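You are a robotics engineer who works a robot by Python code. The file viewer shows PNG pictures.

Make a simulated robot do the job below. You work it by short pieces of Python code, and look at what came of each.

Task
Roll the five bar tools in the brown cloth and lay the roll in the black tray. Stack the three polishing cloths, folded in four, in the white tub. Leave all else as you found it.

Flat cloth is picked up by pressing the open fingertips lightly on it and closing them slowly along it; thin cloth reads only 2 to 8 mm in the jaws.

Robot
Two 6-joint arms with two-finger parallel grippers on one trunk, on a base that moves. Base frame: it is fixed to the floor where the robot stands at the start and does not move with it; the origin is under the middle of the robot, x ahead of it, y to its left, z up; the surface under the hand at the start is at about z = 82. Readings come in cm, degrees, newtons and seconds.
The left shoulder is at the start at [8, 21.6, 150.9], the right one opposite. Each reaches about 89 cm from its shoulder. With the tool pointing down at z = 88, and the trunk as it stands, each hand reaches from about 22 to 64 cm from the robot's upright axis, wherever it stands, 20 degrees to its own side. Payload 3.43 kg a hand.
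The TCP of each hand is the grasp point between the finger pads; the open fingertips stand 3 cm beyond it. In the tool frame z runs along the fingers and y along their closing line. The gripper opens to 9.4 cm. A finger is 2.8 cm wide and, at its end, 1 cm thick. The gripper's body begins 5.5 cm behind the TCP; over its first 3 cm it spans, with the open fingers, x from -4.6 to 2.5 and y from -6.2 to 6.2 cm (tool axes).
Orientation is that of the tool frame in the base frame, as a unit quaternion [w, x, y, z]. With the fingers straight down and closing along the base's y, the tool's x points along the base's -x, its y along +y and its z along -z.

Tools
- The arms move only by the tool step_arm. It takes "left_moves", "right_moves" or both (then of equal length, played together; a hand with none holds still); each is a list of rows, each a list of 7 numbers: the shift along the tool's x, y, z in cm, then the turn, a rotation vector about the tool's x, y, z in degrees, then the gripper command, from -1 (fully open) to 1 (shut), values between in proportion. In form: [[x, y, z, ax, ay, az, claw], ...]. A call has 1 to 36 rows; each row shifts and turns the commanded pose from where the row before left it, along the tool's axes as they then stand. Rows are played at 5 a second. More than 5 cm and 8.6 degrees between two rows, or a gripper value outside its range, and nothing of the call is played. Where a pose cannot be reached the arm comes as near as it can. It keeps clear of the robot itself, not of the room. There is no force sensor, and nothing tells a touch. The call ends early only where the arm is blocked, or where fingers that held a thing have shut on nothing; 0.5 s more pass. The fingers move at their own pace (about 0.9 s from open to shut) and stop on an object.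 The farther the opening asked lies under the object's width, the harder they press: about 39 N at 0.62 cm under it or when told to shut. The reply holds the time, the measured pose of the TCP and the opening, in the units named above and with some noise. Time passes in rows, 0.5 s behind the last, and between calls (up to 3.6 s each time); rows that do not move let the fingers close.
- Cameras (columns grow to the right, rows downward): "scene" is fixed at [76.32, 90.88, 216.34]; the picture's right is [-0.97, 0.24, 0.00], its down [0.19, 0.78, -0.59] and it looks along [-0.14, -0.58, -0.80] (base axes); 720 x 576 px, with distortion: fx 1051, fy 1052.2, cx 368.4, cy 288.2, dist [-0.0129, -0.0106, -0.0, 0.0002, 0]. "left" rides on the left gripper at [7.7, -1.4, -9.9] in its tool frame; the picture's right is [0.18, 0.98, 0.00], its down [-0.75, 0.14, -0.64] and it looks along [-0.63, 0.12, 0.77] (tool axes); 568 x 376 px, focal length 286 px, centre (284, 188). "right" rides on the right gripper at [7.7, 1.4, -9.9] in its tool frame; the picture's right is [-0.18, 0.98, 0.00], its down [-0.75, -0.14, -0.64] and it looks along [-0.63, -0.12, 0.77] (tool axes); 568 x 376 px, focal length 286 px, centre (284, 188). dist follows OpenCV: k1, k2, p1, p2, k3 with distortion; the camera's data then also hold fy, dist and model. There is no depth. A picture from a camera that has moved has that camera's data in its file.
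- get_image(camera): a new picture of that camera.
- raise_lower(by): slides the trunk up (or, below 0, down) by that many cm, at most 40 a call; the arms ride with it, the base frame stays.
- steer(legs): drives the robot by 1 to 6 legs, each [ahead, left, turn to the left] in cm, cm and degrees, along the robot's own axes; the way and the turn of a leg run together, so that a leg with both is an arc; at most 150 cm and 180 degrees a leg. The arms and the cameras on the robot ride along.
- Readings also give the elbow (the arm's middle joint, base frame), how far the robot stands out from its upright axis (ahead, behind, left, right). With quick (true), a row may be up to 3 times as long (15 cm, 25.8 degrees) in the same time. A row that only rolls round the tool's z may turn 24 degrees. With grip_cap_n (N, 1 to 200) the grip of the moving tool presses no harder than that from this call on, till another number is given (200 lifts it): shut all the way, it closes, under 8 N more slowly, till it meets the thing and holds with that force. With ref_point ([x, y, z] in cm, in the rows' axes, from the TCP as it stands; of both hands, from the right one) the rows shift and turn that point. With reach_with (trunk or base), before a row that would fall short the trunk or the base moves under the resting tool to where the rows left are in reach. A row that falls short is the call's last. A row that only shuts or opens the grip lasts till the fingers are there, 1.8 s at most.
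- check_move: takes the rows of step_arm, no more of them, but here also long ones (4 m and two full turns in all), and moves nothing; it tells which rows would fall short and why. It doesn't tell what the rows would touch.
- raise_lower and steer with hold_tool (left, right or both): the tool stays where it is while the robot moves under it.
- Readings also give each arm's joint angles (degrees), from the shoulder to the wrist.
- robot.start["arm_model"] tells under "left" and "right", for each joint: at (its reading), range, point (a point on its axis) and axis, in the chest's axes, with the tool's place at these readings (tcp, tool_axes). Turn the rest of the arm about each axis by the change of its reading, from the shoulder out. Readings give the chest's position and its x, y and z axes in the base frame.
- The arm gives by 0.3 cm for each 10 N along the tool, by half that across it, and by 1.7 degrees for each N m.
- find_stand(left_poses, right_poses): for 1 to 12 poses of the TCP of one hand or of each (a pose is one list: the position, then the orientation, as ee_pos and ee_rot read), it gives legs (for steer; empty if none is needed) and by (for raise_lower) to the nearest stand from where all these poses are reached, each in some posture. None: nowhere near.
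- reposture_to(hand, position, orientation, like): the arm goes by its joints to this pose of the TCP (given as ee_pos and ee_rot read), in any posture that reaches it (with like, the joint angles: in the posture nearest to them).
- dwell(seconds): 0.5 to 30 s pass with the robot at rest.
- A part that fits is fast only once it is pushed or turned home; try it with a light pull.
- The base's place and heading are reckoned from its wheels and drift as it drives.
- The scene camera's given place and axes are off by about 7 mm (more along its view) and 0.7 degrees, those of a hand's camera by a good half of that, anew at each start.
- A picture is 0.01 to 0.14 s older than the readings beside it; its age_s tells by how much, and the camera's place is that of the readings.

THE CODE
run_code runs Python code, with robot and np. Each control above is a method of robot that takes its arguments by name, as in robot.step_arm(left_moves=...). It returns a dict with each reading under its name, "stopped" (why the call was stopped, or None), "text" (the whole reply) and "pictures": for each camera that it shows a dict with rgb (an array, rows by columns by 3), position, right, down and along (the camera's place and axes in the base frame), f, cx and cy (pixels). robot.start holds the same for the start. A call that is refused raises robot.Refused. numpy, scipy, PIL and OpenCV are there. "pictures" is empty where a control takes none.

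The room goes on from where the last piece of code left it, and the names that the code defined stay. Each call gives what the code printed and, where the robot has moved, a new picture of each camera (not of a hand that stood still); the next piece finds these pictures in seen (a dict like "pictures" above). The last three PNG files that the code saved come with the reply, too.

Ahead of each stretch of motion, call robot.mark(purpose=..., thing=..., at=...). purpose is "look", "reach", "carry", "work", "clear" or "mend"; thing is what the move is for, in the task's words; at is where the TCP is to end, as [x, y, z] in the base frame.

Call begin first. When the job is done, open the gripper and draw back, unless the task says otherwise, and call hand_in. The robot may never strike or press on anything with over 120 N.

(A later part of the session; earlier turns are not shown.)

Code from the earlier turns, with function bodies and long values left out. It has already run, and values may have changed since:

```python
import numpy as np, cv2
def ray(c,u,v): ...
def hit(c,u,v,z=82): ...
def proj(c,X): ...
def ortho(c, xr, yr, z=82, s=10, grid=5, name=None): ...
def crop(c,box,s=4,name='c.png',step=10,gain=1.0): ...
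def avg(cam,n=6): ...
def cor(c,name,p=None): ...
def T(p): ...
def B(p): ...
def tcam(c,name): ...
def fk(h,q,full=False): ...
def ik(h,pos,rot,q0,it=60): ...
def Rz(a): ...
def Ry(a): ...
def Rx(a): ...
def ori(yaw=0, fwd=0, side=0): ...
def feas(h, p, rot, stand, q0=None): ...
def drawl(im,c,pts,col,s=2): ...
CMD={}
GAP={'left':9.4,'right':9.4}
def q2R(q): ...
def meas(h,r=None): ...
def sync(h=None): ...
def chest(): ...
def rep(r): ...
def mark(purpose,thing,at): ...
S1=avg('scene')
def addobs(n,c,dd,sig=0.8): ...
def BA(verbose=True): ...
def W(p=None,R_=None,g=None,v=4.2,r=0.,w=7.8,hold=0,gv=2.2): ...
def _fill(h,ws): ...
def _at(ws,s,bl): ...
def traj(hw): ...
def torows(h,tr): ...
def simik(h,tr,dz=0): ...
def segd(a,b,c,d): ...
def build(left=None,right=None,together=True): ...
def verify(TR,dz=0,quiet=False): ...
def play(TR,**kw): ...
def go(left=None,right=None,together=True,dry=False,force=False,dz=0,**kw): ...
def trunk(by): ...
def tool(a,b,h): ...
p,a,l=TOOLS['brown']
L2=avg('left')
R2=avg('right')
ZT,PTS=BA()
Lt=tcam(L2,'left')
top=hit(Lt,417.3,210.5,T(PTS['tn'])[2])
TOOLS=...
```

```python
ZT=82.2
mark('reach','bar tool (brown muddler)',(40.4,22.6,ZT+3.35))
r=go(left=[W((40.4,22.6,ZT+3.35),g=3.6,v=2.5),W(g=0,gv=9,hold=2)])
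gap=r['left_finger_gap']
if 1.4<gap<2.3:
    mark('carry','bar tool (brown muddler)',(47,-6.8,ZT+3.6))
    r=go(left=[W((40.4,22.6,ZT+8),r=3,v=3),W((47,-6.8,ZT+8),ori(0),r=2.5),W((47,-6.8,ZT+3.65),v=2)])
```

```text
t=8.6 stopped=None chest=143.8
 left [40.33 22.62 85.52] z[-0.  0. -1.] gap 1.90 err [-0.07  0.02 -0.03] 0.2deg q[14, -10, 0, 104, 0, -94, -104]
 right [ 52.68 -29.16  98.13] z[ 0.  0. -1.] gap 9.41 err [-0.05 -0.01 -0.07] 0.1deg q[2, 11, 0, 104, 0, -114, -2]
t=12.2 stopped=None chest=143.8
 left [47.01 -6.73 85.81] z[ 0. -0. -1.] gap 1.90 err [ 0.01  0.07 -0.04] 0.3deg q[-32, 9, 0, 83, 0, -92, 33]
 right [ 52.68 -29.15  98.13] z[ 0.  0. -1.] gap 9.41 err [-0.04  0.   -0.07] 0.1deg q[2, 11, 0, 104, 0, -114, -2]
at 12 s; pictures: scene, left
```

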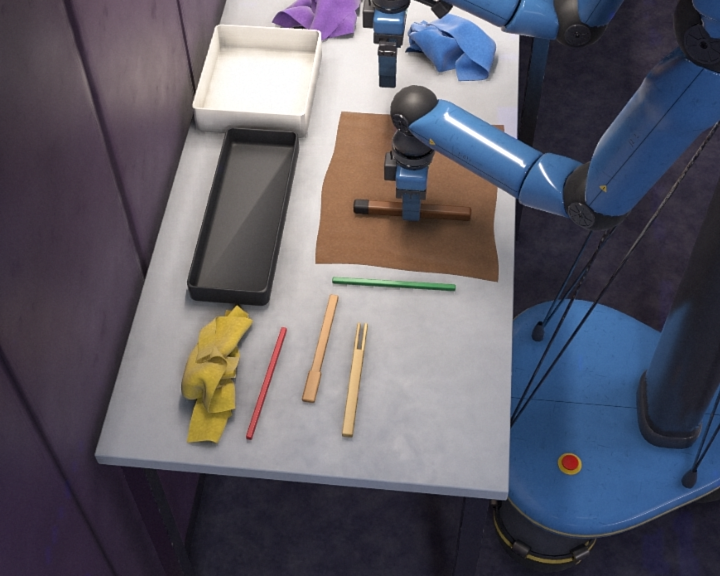

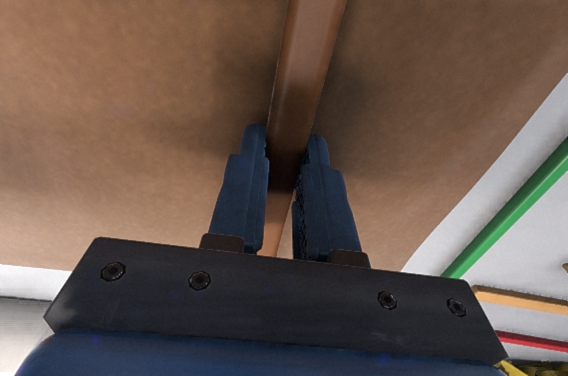

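```python
def fetch(name,label,dst,zrel,w,gopen=3.2,zg=3.15,zt=8,first=True):
    p,a,l=TOOLS[name]; yaw=a-180 if a>45 else a
    c=CMD['left'][0]
    mark('clear','bar tool',(c[0],c[1],ZT+zt))
    go(left=[W(g=GREL[0],gv=9,hold=1)])
    mark('reach',label,(p[0],p[1],ZT+zg))
    r=go(left=[W((c[0],c[1],ZT+zt+.5),r=2.5,v=3),W((p[0],p[1],ZT+zt),ori(yaw),g=gopen,r=2.5),W((p[0],p[1],ZT+zg),v=2.2),W(g=0,gv=9,hold=1)])
    gap=r['left_finger_gap']
    if abs(gap-w)>.45: print('unexpected gap',gap); return r
    mark('carry',label,(dst[0],dst[1],ZT+zrel))
    r=go(left=[W((p[0],p[1],ZT+zt+.5),r=3,v=3),W((dst[0],dst[1],ZT+zt+.5),ori(0),r=2.5),W((dst[0],dst[1],ZT+zrel),v=2)])
    GREL[0]=gap+.9
    return r
GREL=[3.0]
r=fetch('fork','bar tool (forked pick)',(47,-4.9),5.35,1.5)
```

```text
t=13.2 stopped=None chest=143.8
 left [46.95 -6.73 85.78] z[ 0. -0. -1.] gap 2.99 err [-0.05  0.07 -0.07] 0.2deg q[-32, 9, 0, 83, 0, -92, 33]
 right [ 52.69 -29.17  98.13] z[ 0.  0. -1.] gap 9.41 err [-0.04 -0.01 -0.07] 0.1deg q[2, 11, 0, 104, 0, -114, -2]
t=17.7 stopped=None chest=143.8
 left [53.11 27.06 85.3 ] z[ 0.  0. -1.] gap 1.48 err [-0.    0.09 -0.05] 0.2deg q[16, 11, 0, 80, 0, -91, -106]
 right [ 52.69 -29.16  98.13] z[ 0.  0. -1.] gap 9.41 err [-0.04 -0.   -0.07] 0.1deg q[2, 11, 0, 104, 0, -114, -2]
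t=21.3 stopped=None chest=143.8
 left [46.99 -4.8  87.49] z[ 0.  0. -1.] gap 1.48 err [-0.01  0.1  -0.06] 0.3deg q[-30, 8, 0, 88, 0, -96, 31]
 right [ 52.69 -29.15  98.14] z[ 0.  0. -1.] gap 9.41 err [-0.04  0.01 -0.06] 0.1deg q[2, 11, 0, 104, 0, -114, -2]
at 21 s; pictures: scene, left
```

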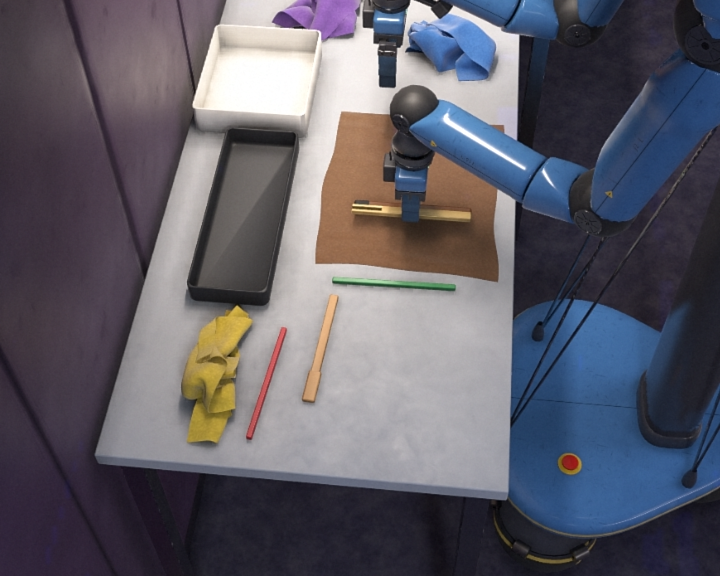

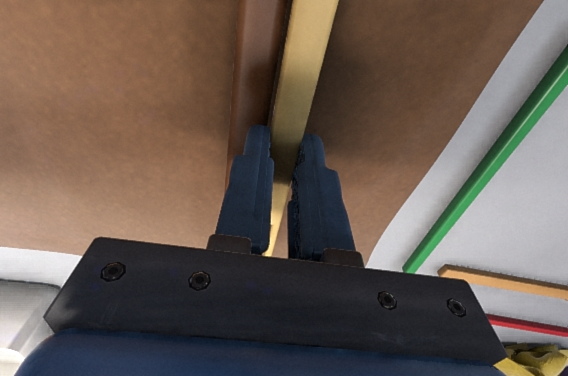

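```python
def pick(name,label,gopen=3.2,zg=3.15,zt=8,off=0):
    p,a,l=TOOLS[name]; yaw=a-180 if a>45 else a
    p=p+off*np.array([np.cos(np.radians(a)),np.sin(np.radians(a)),0])
    c=CMD['left'][0]
    mark('clear','bar tool',(c[0],c[1],ZT+zt))
    go(left=[W(g=GREL[0],gv=9,hold=1)])
    mark('reach',label,(p[0],p[1],ZT+zg))
    r=go(left=[W((c[0],c[1],max(ZT+zt+.5,c[2]+2)),r=2.5,v=3),W((p[0],p[1],ZT+zt),ori(yaw),g=gopen,r=2.5),W((p[0],p[1],ZT+zg),v=2.2),W(g=0,gv=9,hold=1)])
    GREL[0]=r['left_finger_gap']+.9
    return r
def put(label,dst,zrel,yaw=0,zt=8.5):
    p=CMD['left'][0]
    mark('carry',label,(dst[0],dst[1],ZT+zrel))
    return go(left=[W((p[0],p[1],ZT+zt),r=3,v=3),W((dst[0],dst[1],ZT+zt),ori(yaw),r=2.5),W((dst[0],dst[1],ZT+zrel),v=2)])
r=pick('orange','bar tool (orange paddle)',off=.3)
def look(xr,yr,z=0,s=20,cam='scene',name='o1.png',grid=1,n=4):
    c=tcam(avg(cam,n),cam); ortho(c,xr,yr,z=ZT+z,s=s,grid=grid,name=name); return c
c=look((30,64),(-20,12),z=1,s=25)
```

```text
t=22.3 stopped=None chest=143.8
 left [47.   -4.84 87.48] z[ 0.  0. -1.] gap 2.39 err [-0.    0.06 -0.07] 0.3deg q[-30, 8, 0, 88, 0, -96, 31]
 right [ 52.69 -29.17  98.13] z[ 0.  0. -1.] gap 9.41 err [-0.04 -0.01 -0.07] 0.1deg q[2, 11, 0, 104, 0, -114, -2]
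t=26.8 stopped=None chest=143.8
 left [58.78 22.17 85.3 ] z[ 0. -0. -1.] gap 1.27 err [-0.07  0.09 -0.05] 0.1deg q[8, 19, 0, 68, 0, -88, -102]
 right [ 52.69 -29.16  98.13] z[ 0.  0. -1.] gap 9.41 err [-0.04 -0.   -0.07] 0.1deg q[2, 11, 0, 104, 0, -114, -2]
at 27 s; pictures: scene, left, o1.png
```

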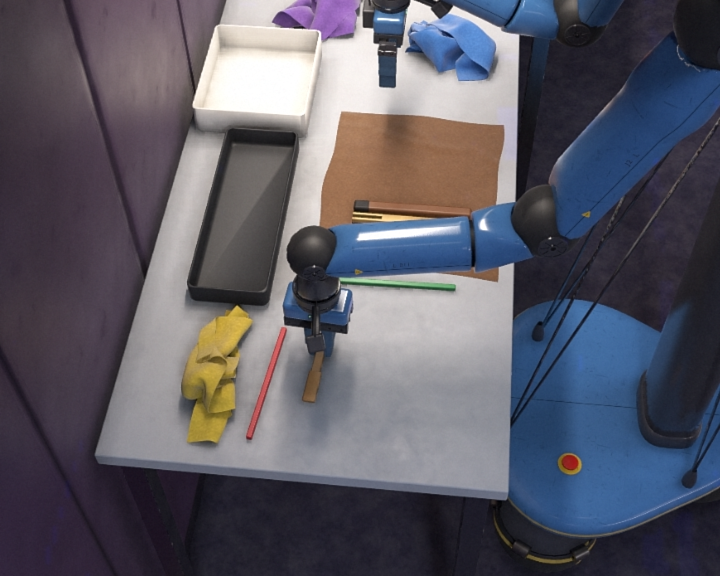

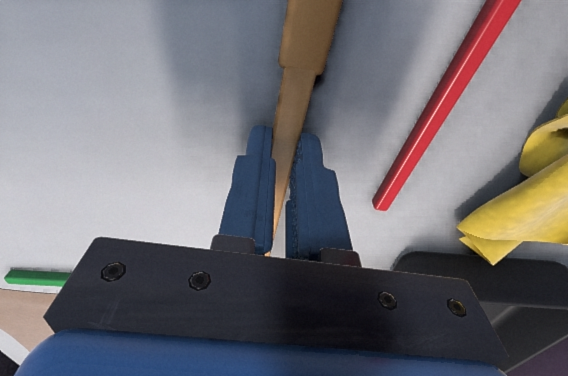

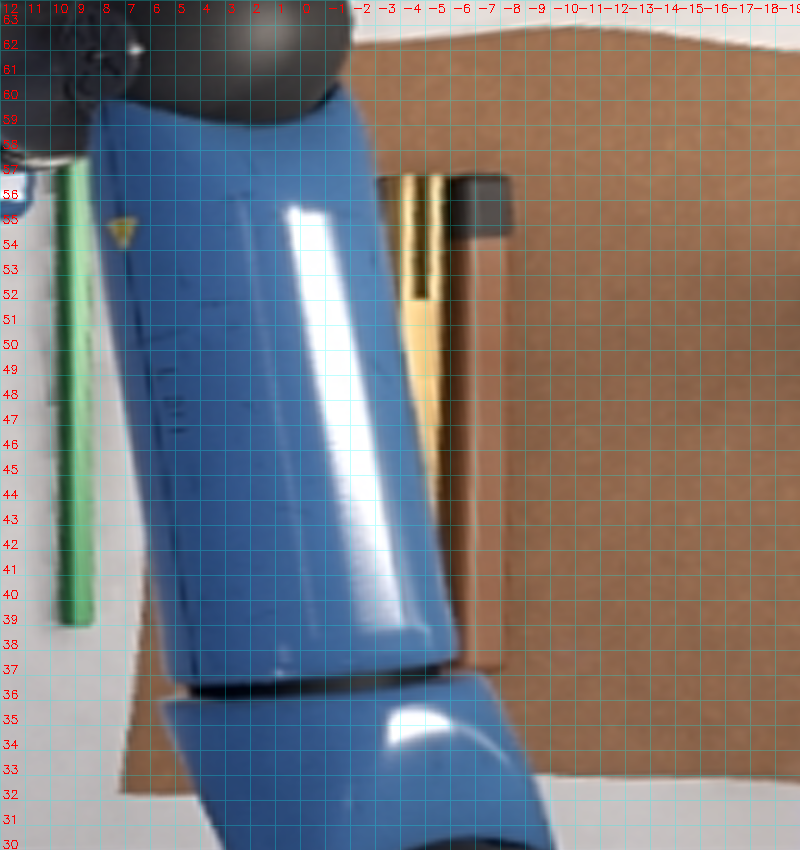

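```python
r=put('bar tool (orange paddle)',(46.7,-4.85),5.3)
r=pick('red','bar tool (red stick)',gopen=2.8)
c=look((30,64),(-20,12),z=1.6,s=25)
```

```text
t=30.5 stopped=None chest=143.8
 left [46.71 -4.78 87.41] z[ 0.  0. -1.] gap 1.27 err [ 0.01  0.07 -0.09] 0.3deg q[-30, 7, 0, 89, 0, -96, 31]
 right [ 52.68 -29.15  98.13] z[ 0.  0. -1.] gap 9.41 err [-0.04  0.   -0.07] 0.1deg q[2, 11, 0, 104, 0, -114, -2]
t=31.4 stopped=None chest=143.8
 left [46.7  -4.79 87.39] z[ 0.  0. -1.] gap 2.16 err [-0.    0.06 -0.11] 0.3deg q[-30, 7, 0, 89, 0, -96, 31]
 right [ 52.68 -29.17  98.13] z[ 0.  0. -1.] gap 9.41 err [-0.05 -0.02 -0.07] 0.1deg q[2, 11, 0, 104, 0, -114, -2]
t=36.1 stopped=None chest=143.8
 left [66.24 28.84 85.31] z[ 0.  0. -1.] gap 0.78 err [ 0.04  0.1  -0.04] 0.1deg q[14, 40, 0, 33, 0, -73, -110]
 right [ 52.7  -29.16  98.13] z[ 0.  0. -1.] gap 9.41 err [-0.03 -0.   -0.07] 0.1deg q[2, 11, 0, 104, 0, -114, -2]
at 36 s; pictures: scene, left, o1.png
```

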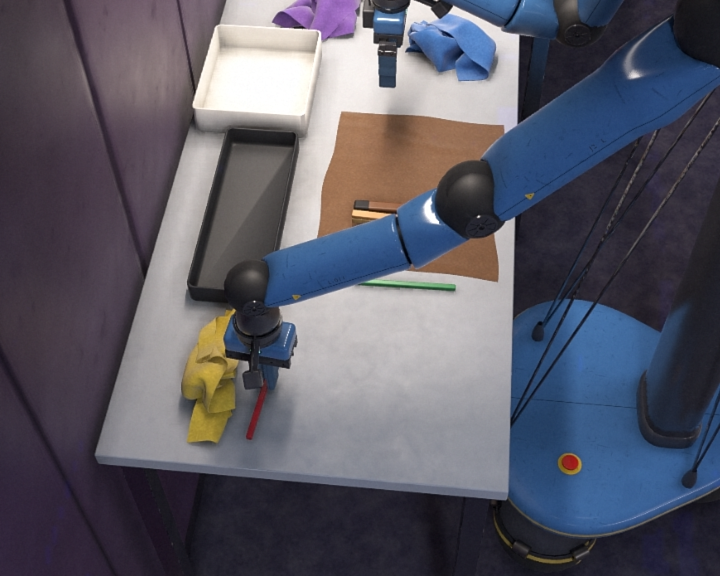

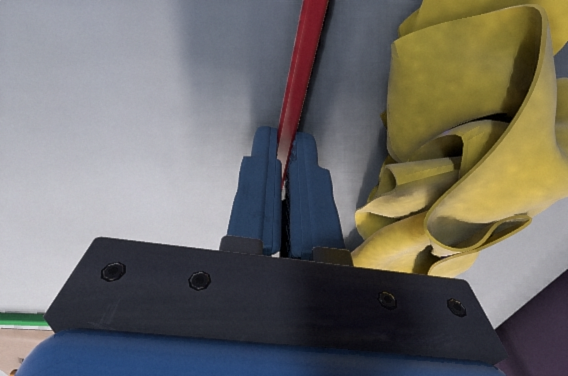

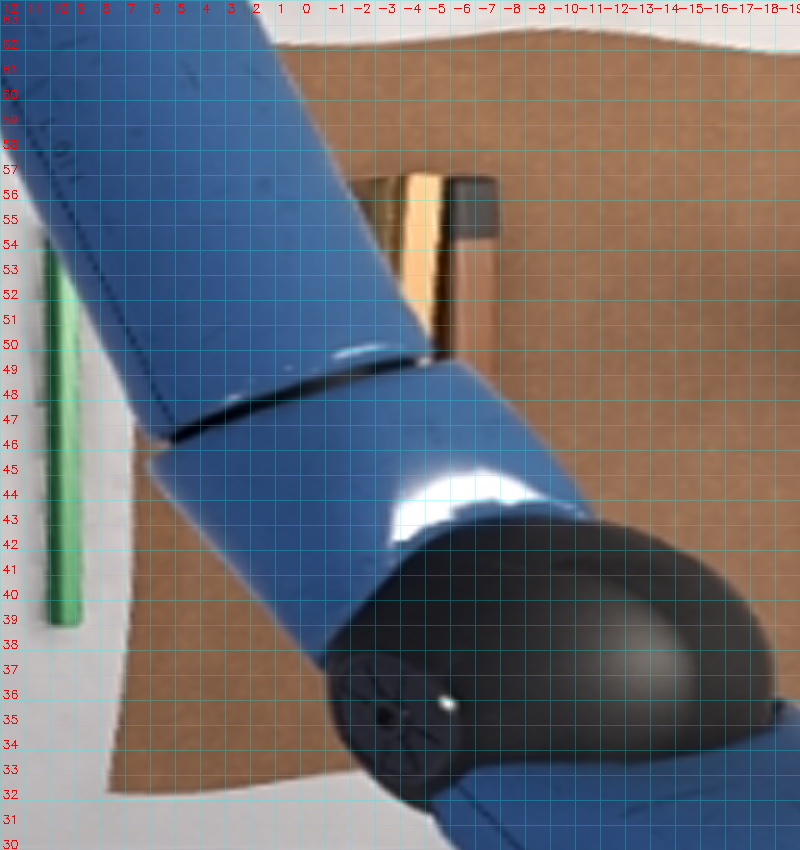

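```python
YL1=tcam(avg('left'),'left')
r=put('bar tool (red stick)',(47,-5.4),5.8)
c=look((32,62),(-14,8),z=1.8,s=30)
crop(c,(330,185,490,245),8,'a.png')
```

```text
t=39.7 stopped=None chest=143.8
 left [47.06 -5.34 87.85] z[-0.  0. -1.] gap 0.78 err [ 0.06  0.06 -0.15] 0.3deg q[-31, 8, 0, 88, 0, -97, 31]
 right [ 52.73 -29.12  98.1 ] z[ 0.  0. -1.] gap 9.41 err [-0.    0.03 -0.1 ] 0.1deg q[2, 11, 0, 104, 0, -114, -2]
at 40 s; pictures: scene, left, o1.png, a.png
```

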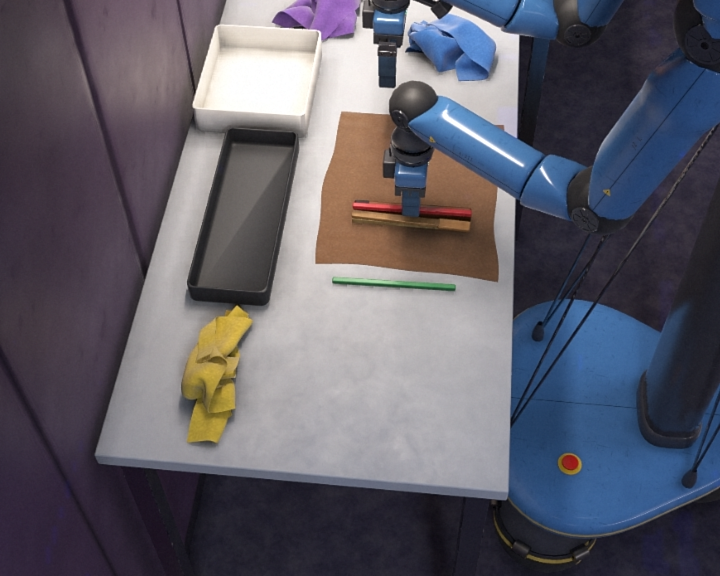

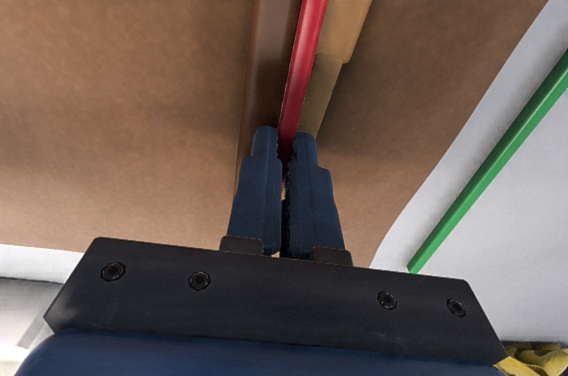

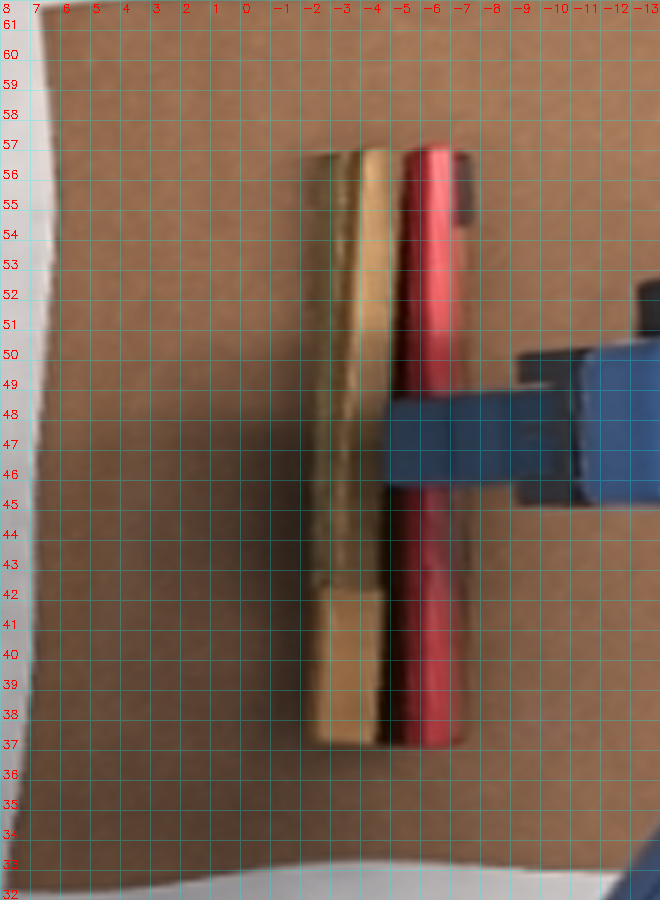

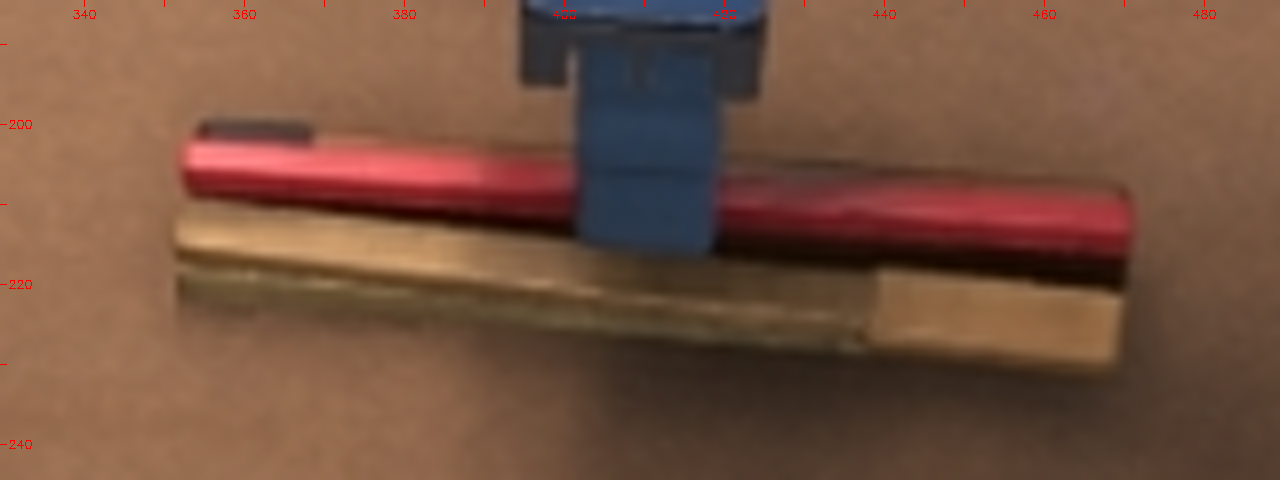

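```python
go(left=[W((47,-5.4,ZT+5.35),v=1.5)])
GREL[0]=1.8
r=pick('green','bar tool (green stick)',gopen=2.4,zg=3.2,zt=7.5)
c=look((32,62),(-14,8),z=1.8,s=30)
```

```text
t=40.3 stopped=None chest=143.8
 left [47.08 -5.29 87.44] z[-0.  0. -1.] gap 0.78 err [ 0.08  0.11 -0.11] 0.3deg q[-31, 8, 0, 87, 0, -96, 31]
 right [ 52.71 -29.13  98.1 ] z[ 0.  0. -1.] gap 9.41 err [-0.02  0.02 -0.1 ] 0.1deg q[2, 11, 0, 104, 0, -114, -2]
t=41.4 stopped=None chest=143.8
 left [46.99 -5.33 87.48] z[ 0.  0. -1.] gap 1.77 err [-0.01  0.07 -0.07] 0.3deg q[-31, 8, 0, 88, 0, -96, 31]
 right [ 52.7  -29.14  98.11] z[ 0.  0. -1.] gap 9.41 err [-0.03  0.01 -0.09] 0.1deg q[2, 11, 0, 104, 0, -114, -2]
t=44.2 stopped=None chest=143.8
 left [48.85  8.69 85.35] z[-0. -0. -1.] gap 0.78 err [-0.02  0.1  -0.05] 0.2deg q[-10, 3, 0, 90, 0, -93, 12]
 right [ 52.71 -29.14  98.11] z[ 0.  0. -1.] gap 9.41 err [-0.02  0.02 -0.09] 0.1deg q[2, 11, 0, 104, 0, -114, -2]
at 44 s; pictures: scene, left, o1.png
```

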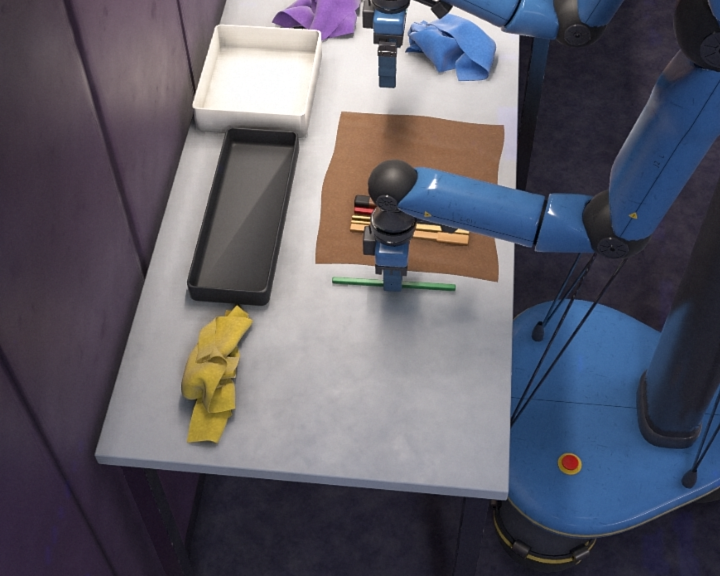

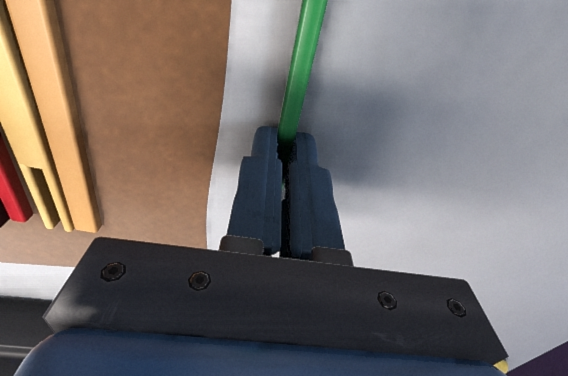

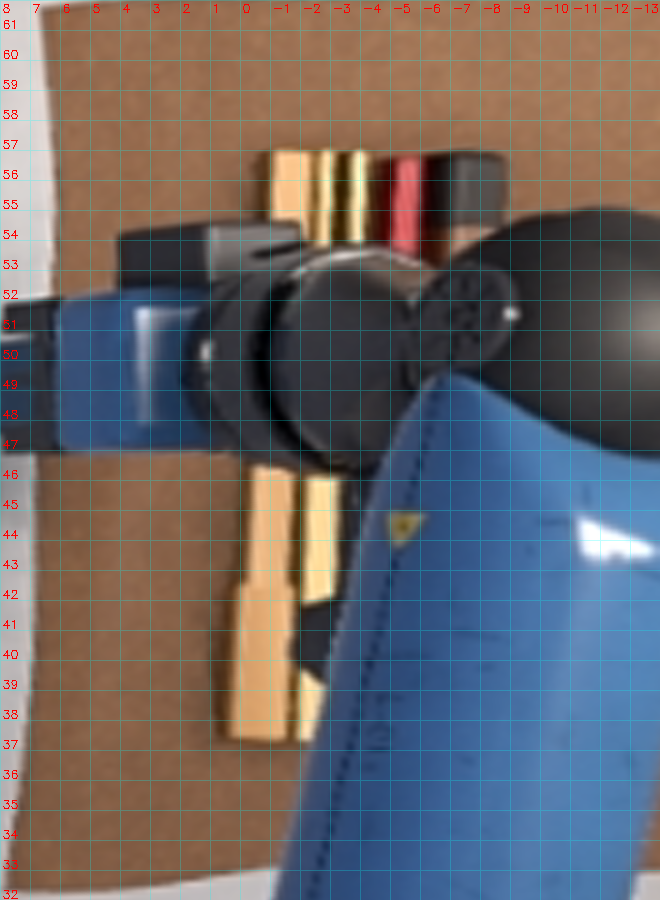

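```python
Lc=tcam(avg('left'),'left'); Sc=c
crop(Lc,(0,100,160,280),6,'a.png'); crop(Sc,(340,185,420,250),12,'b.png')
ortho(Lc,(44,64),(-10,10),z=ZT+1.0,s=40,grid=1,name='o2.png')
def tri(obs):
    A=np.zeros((3,3)); b=np.zeros(3)
    for c,uv in obs:
        d=ray(c,*uv); M=np.eye(3)-np.outer(d,d); A+=M; b+=M@np.array(c['position'])
    x=np.linalg.solve(A,b)
    return x,[np.round(proj(c,x)-uv,1).tolist() for c,uv in obs]
```

```text
at 44 s; pictures: a.png, b.png, o2.png
```

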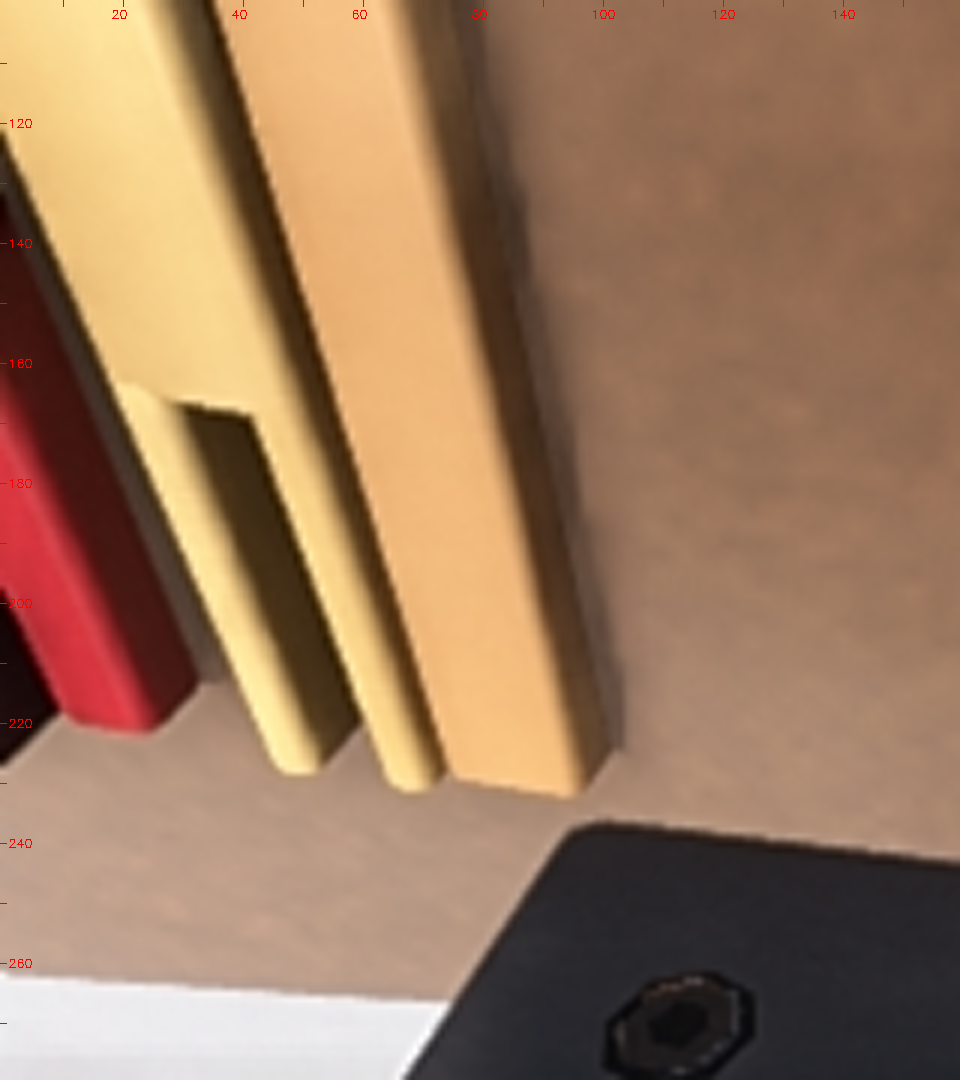

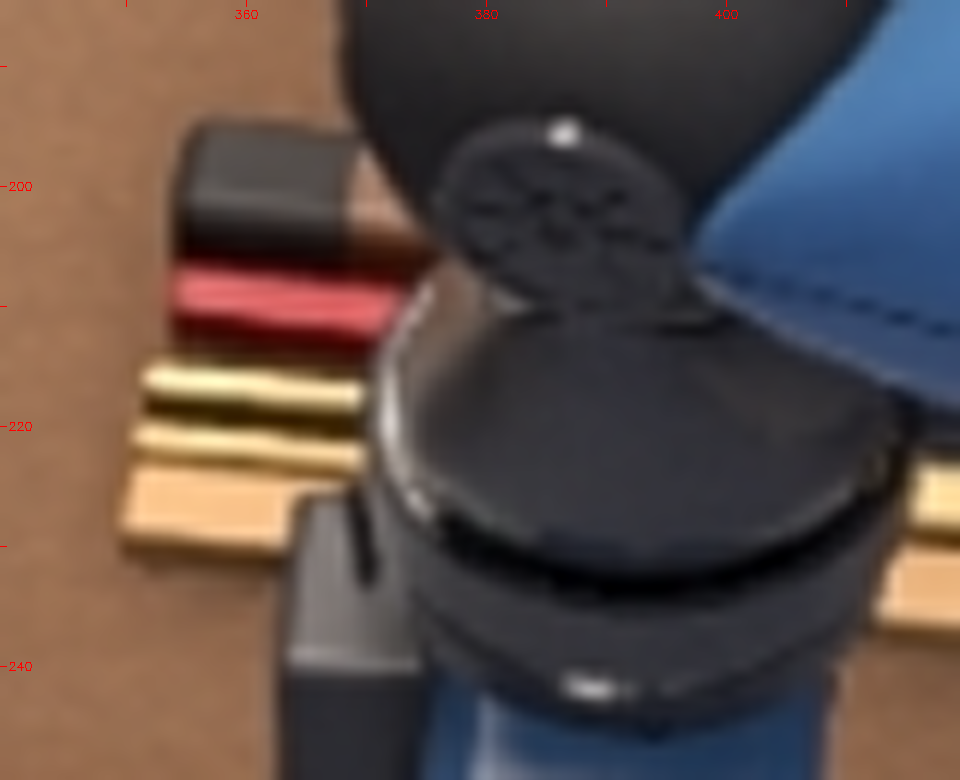

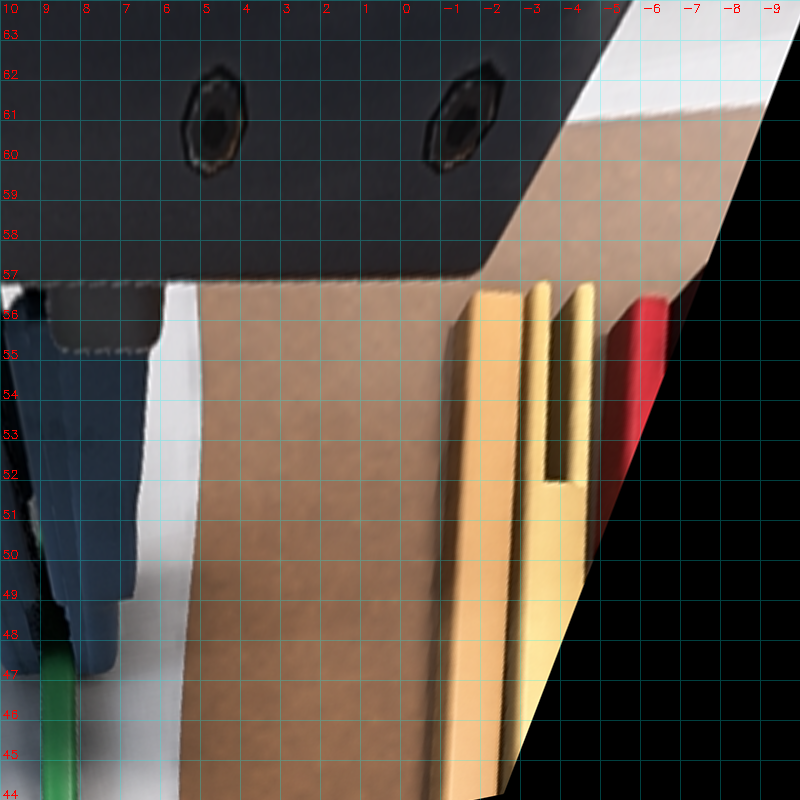

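```python
r=put('bar tool (green stick)',(47,-3.85),4.32,yaw=-1.7,zt=7)
c=look((30,64),(-14,10),z=1.0,s=30)
ch,_=chest()
def static(hp):
    save=dict(CMD); 
    TR={h:[(np.array(p,float),Rm,g)]*6 for h,(p,Rm,g) in hp.items()}
    verify(TR)
for un,uf,ln in((38,56,0),(38,56,15),(38,56,25),(36,58,0),(36,58,12)):
    for v in(4,-12):
        print(un,uf,ln,v); static({'left':((un,v,ZT+3),ori(0,ln),3),'right':((uf,v,ZT+3),ori(0,0),3)})
```

```text
t=46.0 stopped=None chest=143.8
 left [47.02 -3.71 86.38] z[ 0.  0. -1.] gap 0.78 err [ 0.02  0.14 -0.14] 0.2deg q[-29, 7, 0, 87, 0, -94, 28]
 right [ 52.72 -29.12  98.11] z[ 0.  0. -1.] gap 9.41 err [-0.01  0.04 -0.09] 0.1deg q[2, 11, 0, 104, 0, -114, -2]
38 56 0 4
left rows 6 ik miss 0.00cm 0.0deg @0 max dq 0 j6 min -93 j4 min 105 elbow zmin 108 qend [-24, -11, 0, 105, 0, -93, 24]
right rows 6 ik miss 0.01cm 0.0deg @0 max dq 0 j6 min -77 j4 min 42 elbow zmin 116 qend [-36, 35, 0, 42, 0, -77, 35]
arm-arm clearance 1.0 @0
38 56 0 -12
left rows 6 ik miss 0.00cm 0.0deg @0 max dq 0 j6 min -93 j4 min 89 elbow zmin 108 qend [-47, 4, 0, 89, 0, -93, 47]
right rows 6 ik miss 0.00cm 0.0deg @0 max dq 0 j6 min -88 j4 min 69 elbow zmin 111 qend [-19, 19, 0, 69, 0, -88, 19]
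arm-arm clearance -4.0 @0
38 56 15 4
left rows 6 ik miss 0.02cm 0.0deg @0 max dq 0 j6 min -78 j4 min 109 elbow zmin 108 qend [-29, -19, 0, 109, -8, -78, 30]
right rows 6 ik miss 0.01cm 0.0deg @0 max dq 0 j6 min -77 j4 min 42 elbow zmin 116 qend [-36, 35, 0, 42, 0, -77, 35]
arm-arm clearance 4.4 @0
38 56 15 -12
left rows 6 ik miss 0.01cm 0.0deg @0 max dq 0 j6 min -83 j4 min 94 elbow zmin 107 qend [-53, -2, 0, 94, -12, -83, 54]
right rows 6 ik miss 0.00cm 0.0deg @0 max dq 0 j6 min -88 j4 min 69 elbow zmin 111 qend [-19, 19, 0, 69, 0, -88, 19]
arm-arm clearance -2.1 @0
38 56 25 4
left rows 6 ik miss 0.00cm 0.0deg @0 max dq 0 j6 min -67 j4 min 110 elbow zmin 109 qend [-34, -23, 0, 110, -15, -67, 38]
right rows 6 ik miss 0.01cm 0.0deg @0 max dq 0 j6 min -77 j4 min 42 elbow zmin 116 qend [-36, 35, 0, 42, 0, -77, 35]
arm-arm clearance 6.9 @0
38 56 25 -12
left rows 6 ik miss 0.00cm 0.0deg @0 max dq 0 j6 min -77 j4 min 95 elbow zmin 107 qend [-58, -4, 0, 95, -22, -77, 61]
right rows 6 ik miss 0.00cm 0.0deg @0 max dq 0 j6 min -88 j4 min 69 elbow zmin 111 qend [-19, 19, 0, 69, 0, -88, 19]
arm-arm clearance -0.1 @0
36 58 0 4
left rows 6 ik miss 0.00cm 0.0deg @0 max dq 0 j6 min -93 j4 min 107 elbow zmin 108 qend [-26, -14, 0, 107, 0, -93, 26]
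right rows 6 ik miss 0.00cm 0.0deg @0 max dq 0 j6 min -72 j4 min 31 elbow zmin 119 qend [-34, 41, 0, 31, 0, -72, 34]
arm-arm clearance 3.6 @0
36 58 0 -12
left rows 6 ik miss 0.00cm 0.0deg @0 max dq 0 j6 min -93 j4 min 91 elbow zmin 108 qend [-49, 2, 0, 91, 0, -93, 49]
right rows 6 ik miss 0.00cm 0.0deg @0 max dq 0 j6 min -86 j4 min 64 elbow zmin 112 qend [-19, 22, 0, 64, 0, -86, 18]
arm-arm clearance -2.8 @0
36 58 12 4
left rows 6 ik miss 0.00cm 0.0deg @0 max dq 0 j6 min -81 j4 min 111 elbow zmin 109 qend [-31, -20, 0, 111, -6, -81, 31]
right rows 6 ik miss 0.00cm 0.0deg @0 max dq 0 j6 min -72 j4 min 31 elbow zmin 119 qend [-34, 41, 0, 31, 0, -72, 34]
arm-arm clearance 6.4 @0
36 58 12 -12
left rows 6 ik miss 0.01cm 0.0deg @0 max dq 0 j6 min -86 j4 min 95 elbow zmin 107 qend [-54, -3, 0, 95, -10, -86, 55]
right rows 6 ik miss 0.00cm 0.0deg @0 max dq 0 j6 min -86 j4 min 64 elbow zmin 112 qend [-19, 22, 0, 64, 0, -86, 18]
arm-arm clearance -0.8 @0
at 46 s; pictures: scene, left, o1.png
```

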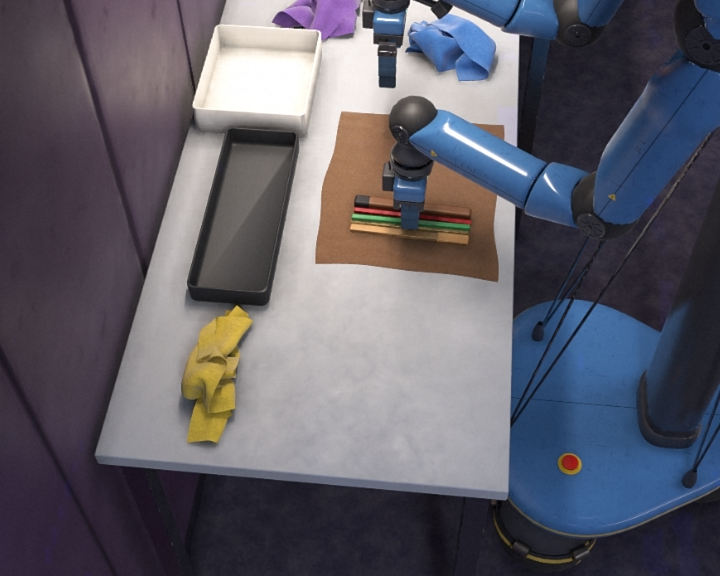

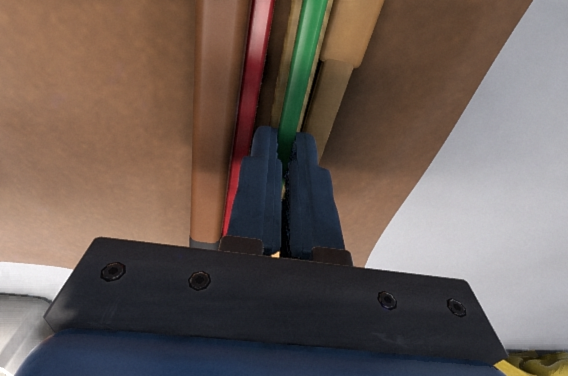

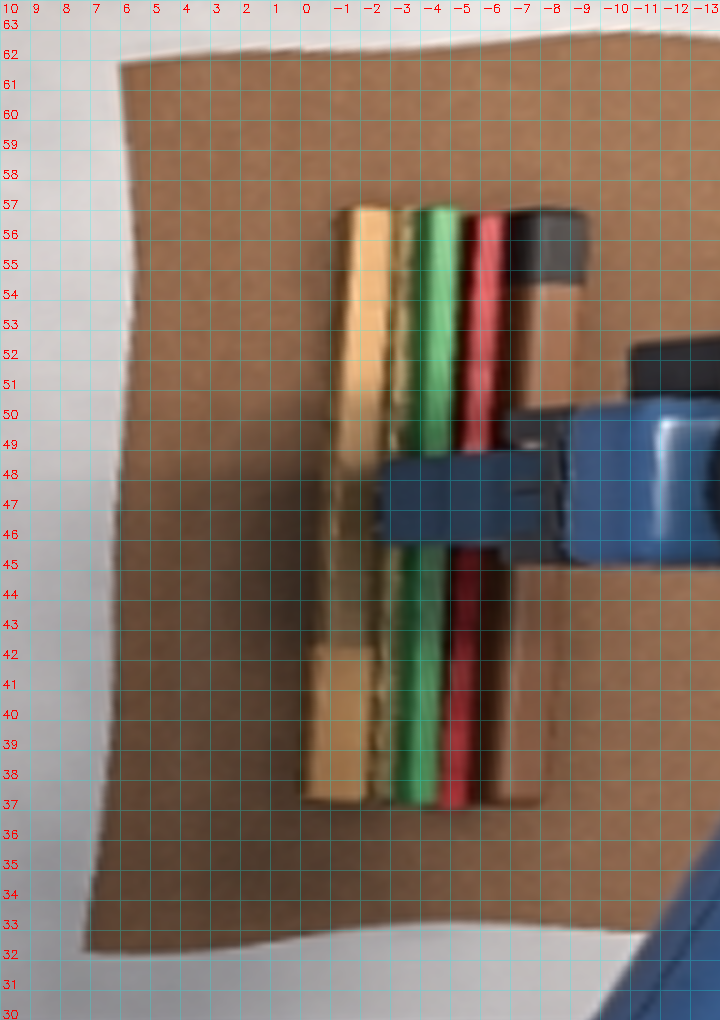

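```python
def cmask(rgb,kind):
    hsv=cv2.cvtColor(cv2.GaussianBlur(rgb,(3,3),0),cv2.COLOR_RGB2HSV); H,S,Vv=[hsv[...,i].astype(int) for i in range(3)]
    return {'brown':(H<16)&(H>4)&(S>70)&(Vv>40),'yellow':(H>=18)&(H<35)&(S>80),'blue':(H>98)&(H<115)&(S>70)&(Vv>120),'purple':(H>128)&(H<150)&(S>55)&(Vv>70)}[kind]
o=ortho(c,(30,64),(-35,10),z=ZT+.2,s=20,grid=0); m=cmask(o,'brown')
for u in(33,36.5,38,47,56,57.5,61):
    row=m[int((64-u)*20)]; i=np.where(row)[0]; print(u,10-i[0]/20,10-i[-1]/20)
# realistic link radii for the clearance estimate
import inspect
def verify(TR,dz=0,quiet=False):
    n=len(next(iter(TR.values()))); ok=True; A={}
    for h in('left','right'):
        tr=TR.get(h,[(*CMD[h],GAP[h])]*n)
        w,Q,PT=simik(h,tr,dz); A[h]=(PT,tr)
        if h in TR:
            bad=w[0]>.15 or w[1]>.8; ok&=not bad
            dq=np.abs(np.diff(Q,axis=0)).max() if n>1 else 0
            low=min(min((p+Rm@x)[2] for x in([-4.6,6.2,-5.5],[-4.6,-6.2,-5.5],[2.5,6.2,-5.5],[2.5,-6.2,-5.5],[9.5,3,-8.5],[9.5,-3,-8.5])) for p,Rm,g in tr)-ZT
            if not quiet or bad or low<.8: print(h,'rows',n,'ik miss %.2fcm %.1fdeg @%d'%w,'max dq %.0f'%dq,'j6 min %.0f'%Q[:,5].min(),'j4 min %.0f'%Q[:,3].min(),'elbow zmin %.0f'%PT[:,2,2].min(),'body low %.1f'%low,'qend',Q[-1].round().astype(int).tolist())
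            ok&=low>.3
    dm=(99,0)
    for i in range(n):
        S=[]
        for h in A:
            PT,tr=A[h]; p,Rm,g=tr[i]
            S.append([(PT[i,1],PT[i,2],5.5),(PT[i,2],PT[i,3],5.),(PT[i,3],PT[i,4],4.2),(PT[i,4],p-Rm[:,2]*11,4.3),(p+Rm@[-1,-3.5,-7.5],p+Rm@[-1,3.5,-7.5],3.5),(p+Rm@[7.7,0,-10],p+Rm@[5,0,-13],2.2),(p+Rm@[0,g/2+.5,2.3],p+Rm@[0,g/2+.5,-5],1.3),(p+Rm@[0,-g/2-.5,2.3],p+Rm@[0,-g/2-.5,-5],1.3)])
        d=min(segd(a,b,c,e)-r1-r2 for a,b,r1 in S[0] for c,e,r2 in S[1])
        if d<dm[0]: dm=(d,i)
    if not quiet or dm[0]<1: print('arm-arm clearance %.1f @%d'%dm)
    return ok and dm[0]>0
def tip(p,Rm): return np.array(p,float)-3*Rm[:,2]   # TCP for a fingertip place
for v in(-8,-12):
  for ln,sn,sf in((0,0,30),(12,0,30),(10,-10,30),(0,-15,35)):
    a,b=ori(0,ln,sn),ori(0,0,sf); print(v,ln,sn,sf); static({'left':(tip((36.5,v+.7,ZT+3),a),a,0),'right':(tip((57.5,v-.7,ZT+3),b),b,0)})
```

```text
33 6.35 -29.4
36.5 5.85 -29.450000000000003
38 5.7 -15.5
47 5.4 -3.0999999999999996
56 4.85 -30.5
57.5 4.9 -30.549999999999997
61 5.2 -30.549999999999997
-8 0 0 30
left rows 6 ik miss 0.00cm 0.0deg @0 max dq 0 j6 min -99 j4 min 102 elbow zmin 107 body low 11.5 qend [-43, -3, 0, 102, 0, -99, 43]
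right rows 6 ik miss 0.00cm 0.0deg @0 max dq 0 j6 min -84 j4 min 70 elbow zmin 110 body low 7.3 qend [-9, 18, 0, 70, 30, -84, 6]
arm-arm clearance 7.1 @0
-8 12 0 30
left rows 6 ik miss 0.01cm 0.0deg @0 max dq 0 j6 min -90 j4 min 107 elbow zmin 107 body low 10.8 qend [-49, -9, 0, 107, -9, -90, 49]
right rows 6 ik miss 0.00cm 0.0deg @0 max dq 0 j6 min -84 j4 min 70 elbow zmin 110 body low 7.3 qend [-9, 18, 0, 70, 30, -84, 6]
arm-arm clearance 7.6 @0
-8 10 -10 30
left rows 6 ik miss 0.01cm 0.0deg @0 max dq 0 j6 min -83 j4 min 110 elbow zmin 108 body low 9.7 qend [-43, -12, 0, 110, 0, -83, 44]
right rows 6 ik miss 0.00cm 0.0deg @0 max dq 0 j6 min -84 j4 min 70 elbow zmin 110 body low 7.3 qend [-9, 18, 0, 70, 30, -84, 6]
arm-arm clearance 9.5 @0
-8 0 -15 35
left rows 6 ik miss 0.00cm 0.0deg @0 max dq 0 j6 min -89 j4 min 107 elbow zmin 107 body low 9.6 qend [-35, -9, 0, 107, 12, -89, 35]
right rows 6 ik miss 0.01cm 0.0deg @0 max dq 0 j6 min -83 j4 min 68 elbow zmin 110 body low 6.4 qend [-7, 18, 0, 68, 35, -83, 3]
arm-arm clearance 9.1 @0
-12 0 0 30
left rows 6 ik miss 0.00cm 0.0deg @0 max dq 0 j6 min -98 j4 min 97 elbow zmin 108 body low 11.5 qend [-48, 1, 0, 97, 0, -98, 48]
right rows 6 ik miss 0.00cm 0.0deg @0 max dq 0 j6 min -87 j4 min 71 elbow zmin 110 body low 7.3 qend [-4, 17, 0, 71, 30, -87, 2]
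arm-arm clearance 5.3 @0
-12 12 0 30
left rows 6 ik miss 0.01cm 0.0deg @0 max dq 0 j6 min -91 j4 min 102 elbow zmin 107 body low 10.8 qend [-54, -4, 0, 102, -10, -91, 53]
right rows 6 ik miss 0.00cm 0.0deg @0 max dq 0 j6 min -87 j4 min 71 elbow zmin 110 body low 7.3 qend [-4, 17, 0, 71, 30, -87, 2]
arm-arm clearance 5.5 @0
-12 10 -10 30
left rows 6 ik miss 0.01cm 0.0deg @0 max dq 0 j6 min -84 j4 min 106 elbow zmin 107 body low 9.7 qend [-48, -8, 0, 106, -1, -84, 49]
right rows 6 ik miss 0.00cm 0.0deg @0 max dq 0 j6 min -87 j4 min 71 elbow zmin 110 body low 7.3 qend [-4, 17, 0, 71, 30, -87, 2]
arm-arm clearance 7.9 @0
-12 0 -15 35
left rows 6 ik miss 0.00cm 0.0deg @0 max dq 0 j6 min -88 j4 min 103 elbow zmin 107 body low 9.6 qend [-40, -6, 0, 103, 11, -88, 41]
right rows 6 ik miss 0.00cm 0.0deg @0 max dq 0 j6 min -86 j4 min 69 elbow zmin 110 body low 6.4 qend [-2, 17, 0, 69, 35, -86, -1]
arm-arm clearance 9.1 @0
at 46 s; pictures: none, as the robot has not moved
```

```python
mark('clear','bar tool (green stick)',(47,-3.85,ZT+7))
go(left=[W(g=1.7,gv=9,hold=1)])
mark('reach','brown cloth',(36.5,3.85,ZT+3))
c0=CMD['left'][0]
L=[W((c0[0],c0[1],ZT+8),r=2,v=3),W((38,3.5,ZT+8),ori(0),g=3.0,r=2),W((36.5,3.85,ZT+6.5),r=1),W((36.5,3.85,ZT+4),r=.3,v=2),W((36.5,3.85,ZT+2.98),v=.6)]
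Rr=[W((54,-24,ZT+14.5),g=8,r=2),W((57.5,-8,ZT+10),ori(0),g=4.5,r=3),W((57.5,2.9,ZT+8),g=3,r=2),W((57.5,2.9,ZT+4),r=.3,v=2),W((57.5,2.9,ZT+2.98),v=.6)]
go(left=L,right=Rr,dry=True)
r=go(left=L,right=Rr)
```

```text
t=47.0 stopped=None chest=143.8
 left [47.03 -3.73 86.48] z[ 0.  0. -1.] gap 1.66 err [ 0.03  0.12 -0.04] 0.3deg q[-29, 7, 0, 88, 0, -94, 28]
 right [ 52.7  -29.14  98.1 ] z[ 0.  0. -1.] gap 9.41 err [-0.03  0.01 -0.1 ] 0.1deg q[2, 11, 0, 104, 0, -114, -2]
left rows 13 ik miss 0.02cm 0.0deg @10 max dq 5 j6 min -103 j4 min 90 elbow zmin 107 body low 8.5 qend [-26, -13, 0, 106, 0, -93, 26]
right rows 13 ik miss 0.02cm 0.0deg @11 max dq 9 j6 min -113 j4 min 38 elbow zmin 109 body low 8.5 qend [-34, 37, 0, 38, 0, -75, 34]
arm-arm clearance 4.3 @8
t=50.8 stopped=None chest=143.8
 left [36.5   3.92 85.19] z[ 0.  0. -1.] gap 2.96 err [-0.    0.07  0.01] 0.3deg q[-26, -13, 0, 106, 0, -93, 26]
 right [57.37  3.01 85.14] z[-0. -0. -1.] gap 2.99 err [-0.13  0.11 -0.04] 0.2deg q[-34, 38, 0, 38, 0, -75, 34]
at 51 s; pictures: scene, right, left
```

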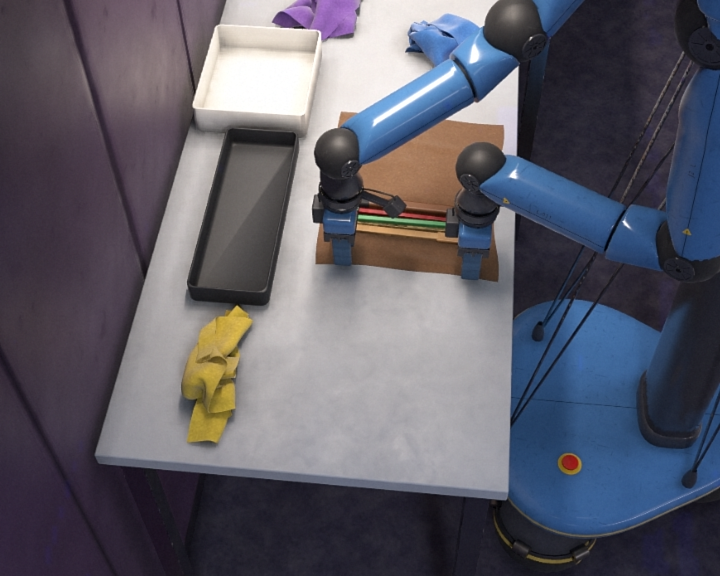

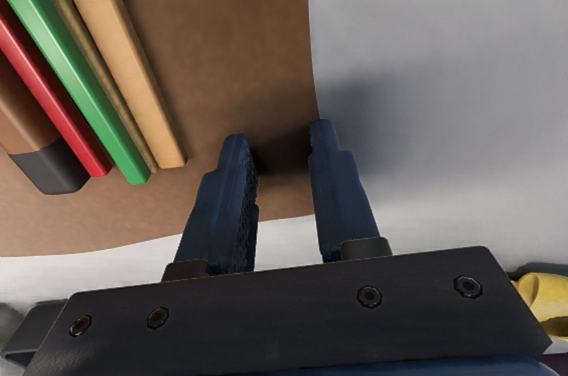

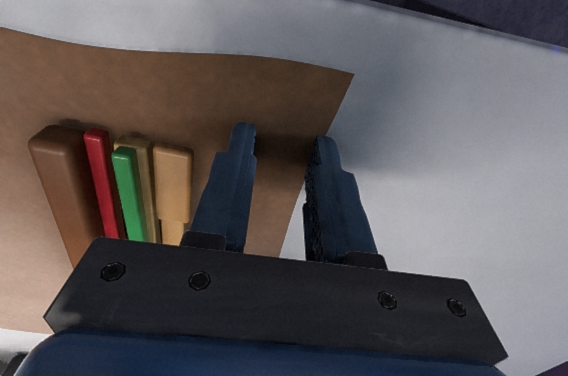

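```python
r=go(left=[W((36.5,3.85,ZT+2.82),v=.3,hold=1)],right=[W((57.5,2.9,ZT+2.82),v=.3,hold=1)])
```

```text
t=51.3 stopped=None chest=143.8
 left [36.49  3.9  85.19] z[ 0.  0. -1.] gap 2.96 err [-0.01  0.05  0.17] 0.3deg q[-26, -13, 0, 106, 0, -93, 26]
 right [57.39  3.02 85.14] z[-0. -0. -1.] gap 2.99 err [-0.11  0.12  0.12] 0.2deg q[-34, 38, 0, 37, 0, -75, 34]
at 51 s; pictures: scene
```

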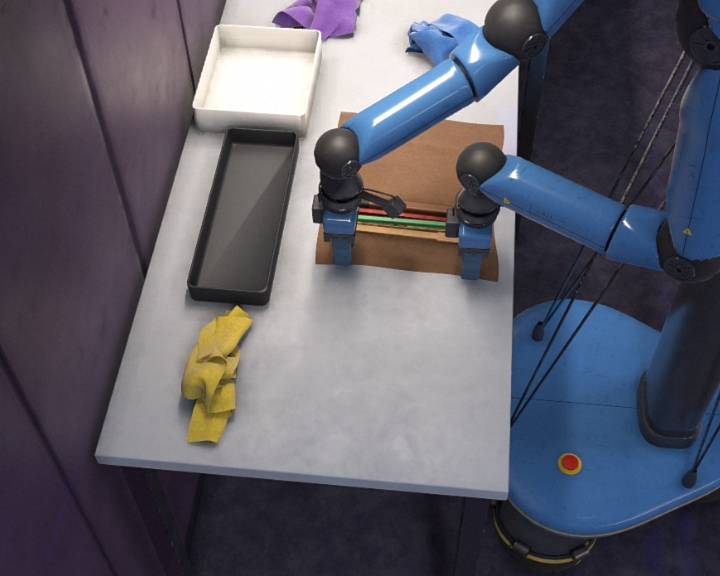

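```python
mark('work','brown cloth',(36.5,2.7,ZT+2.9))
r=go(left=[W((36.5,2.7,ZT+2.86),g=0,gv=.62,hold=2)],right=[W((57.5,1.75,ZT+2.84),g=0,gv=.62,hold=2)])
```

```text
t=53.0 stopped=None chest=143.8
 left [36.54  2.8  85.19] z[ 0.  0. -1.] gap 0.21 err [0.04 0.1  0.13] 0.4deg q[-28, -12, 0, 106, 0, -93, 28]
 right [57.35  2.01 85.14] z[-0.  0. -1.] gap 0.21 err [-0.15  0.26  0.1 ] 0.2deg q[-33, 36, 0, 41, 0, -77, 33]
at 53 s; pictures: scene, right, left
```

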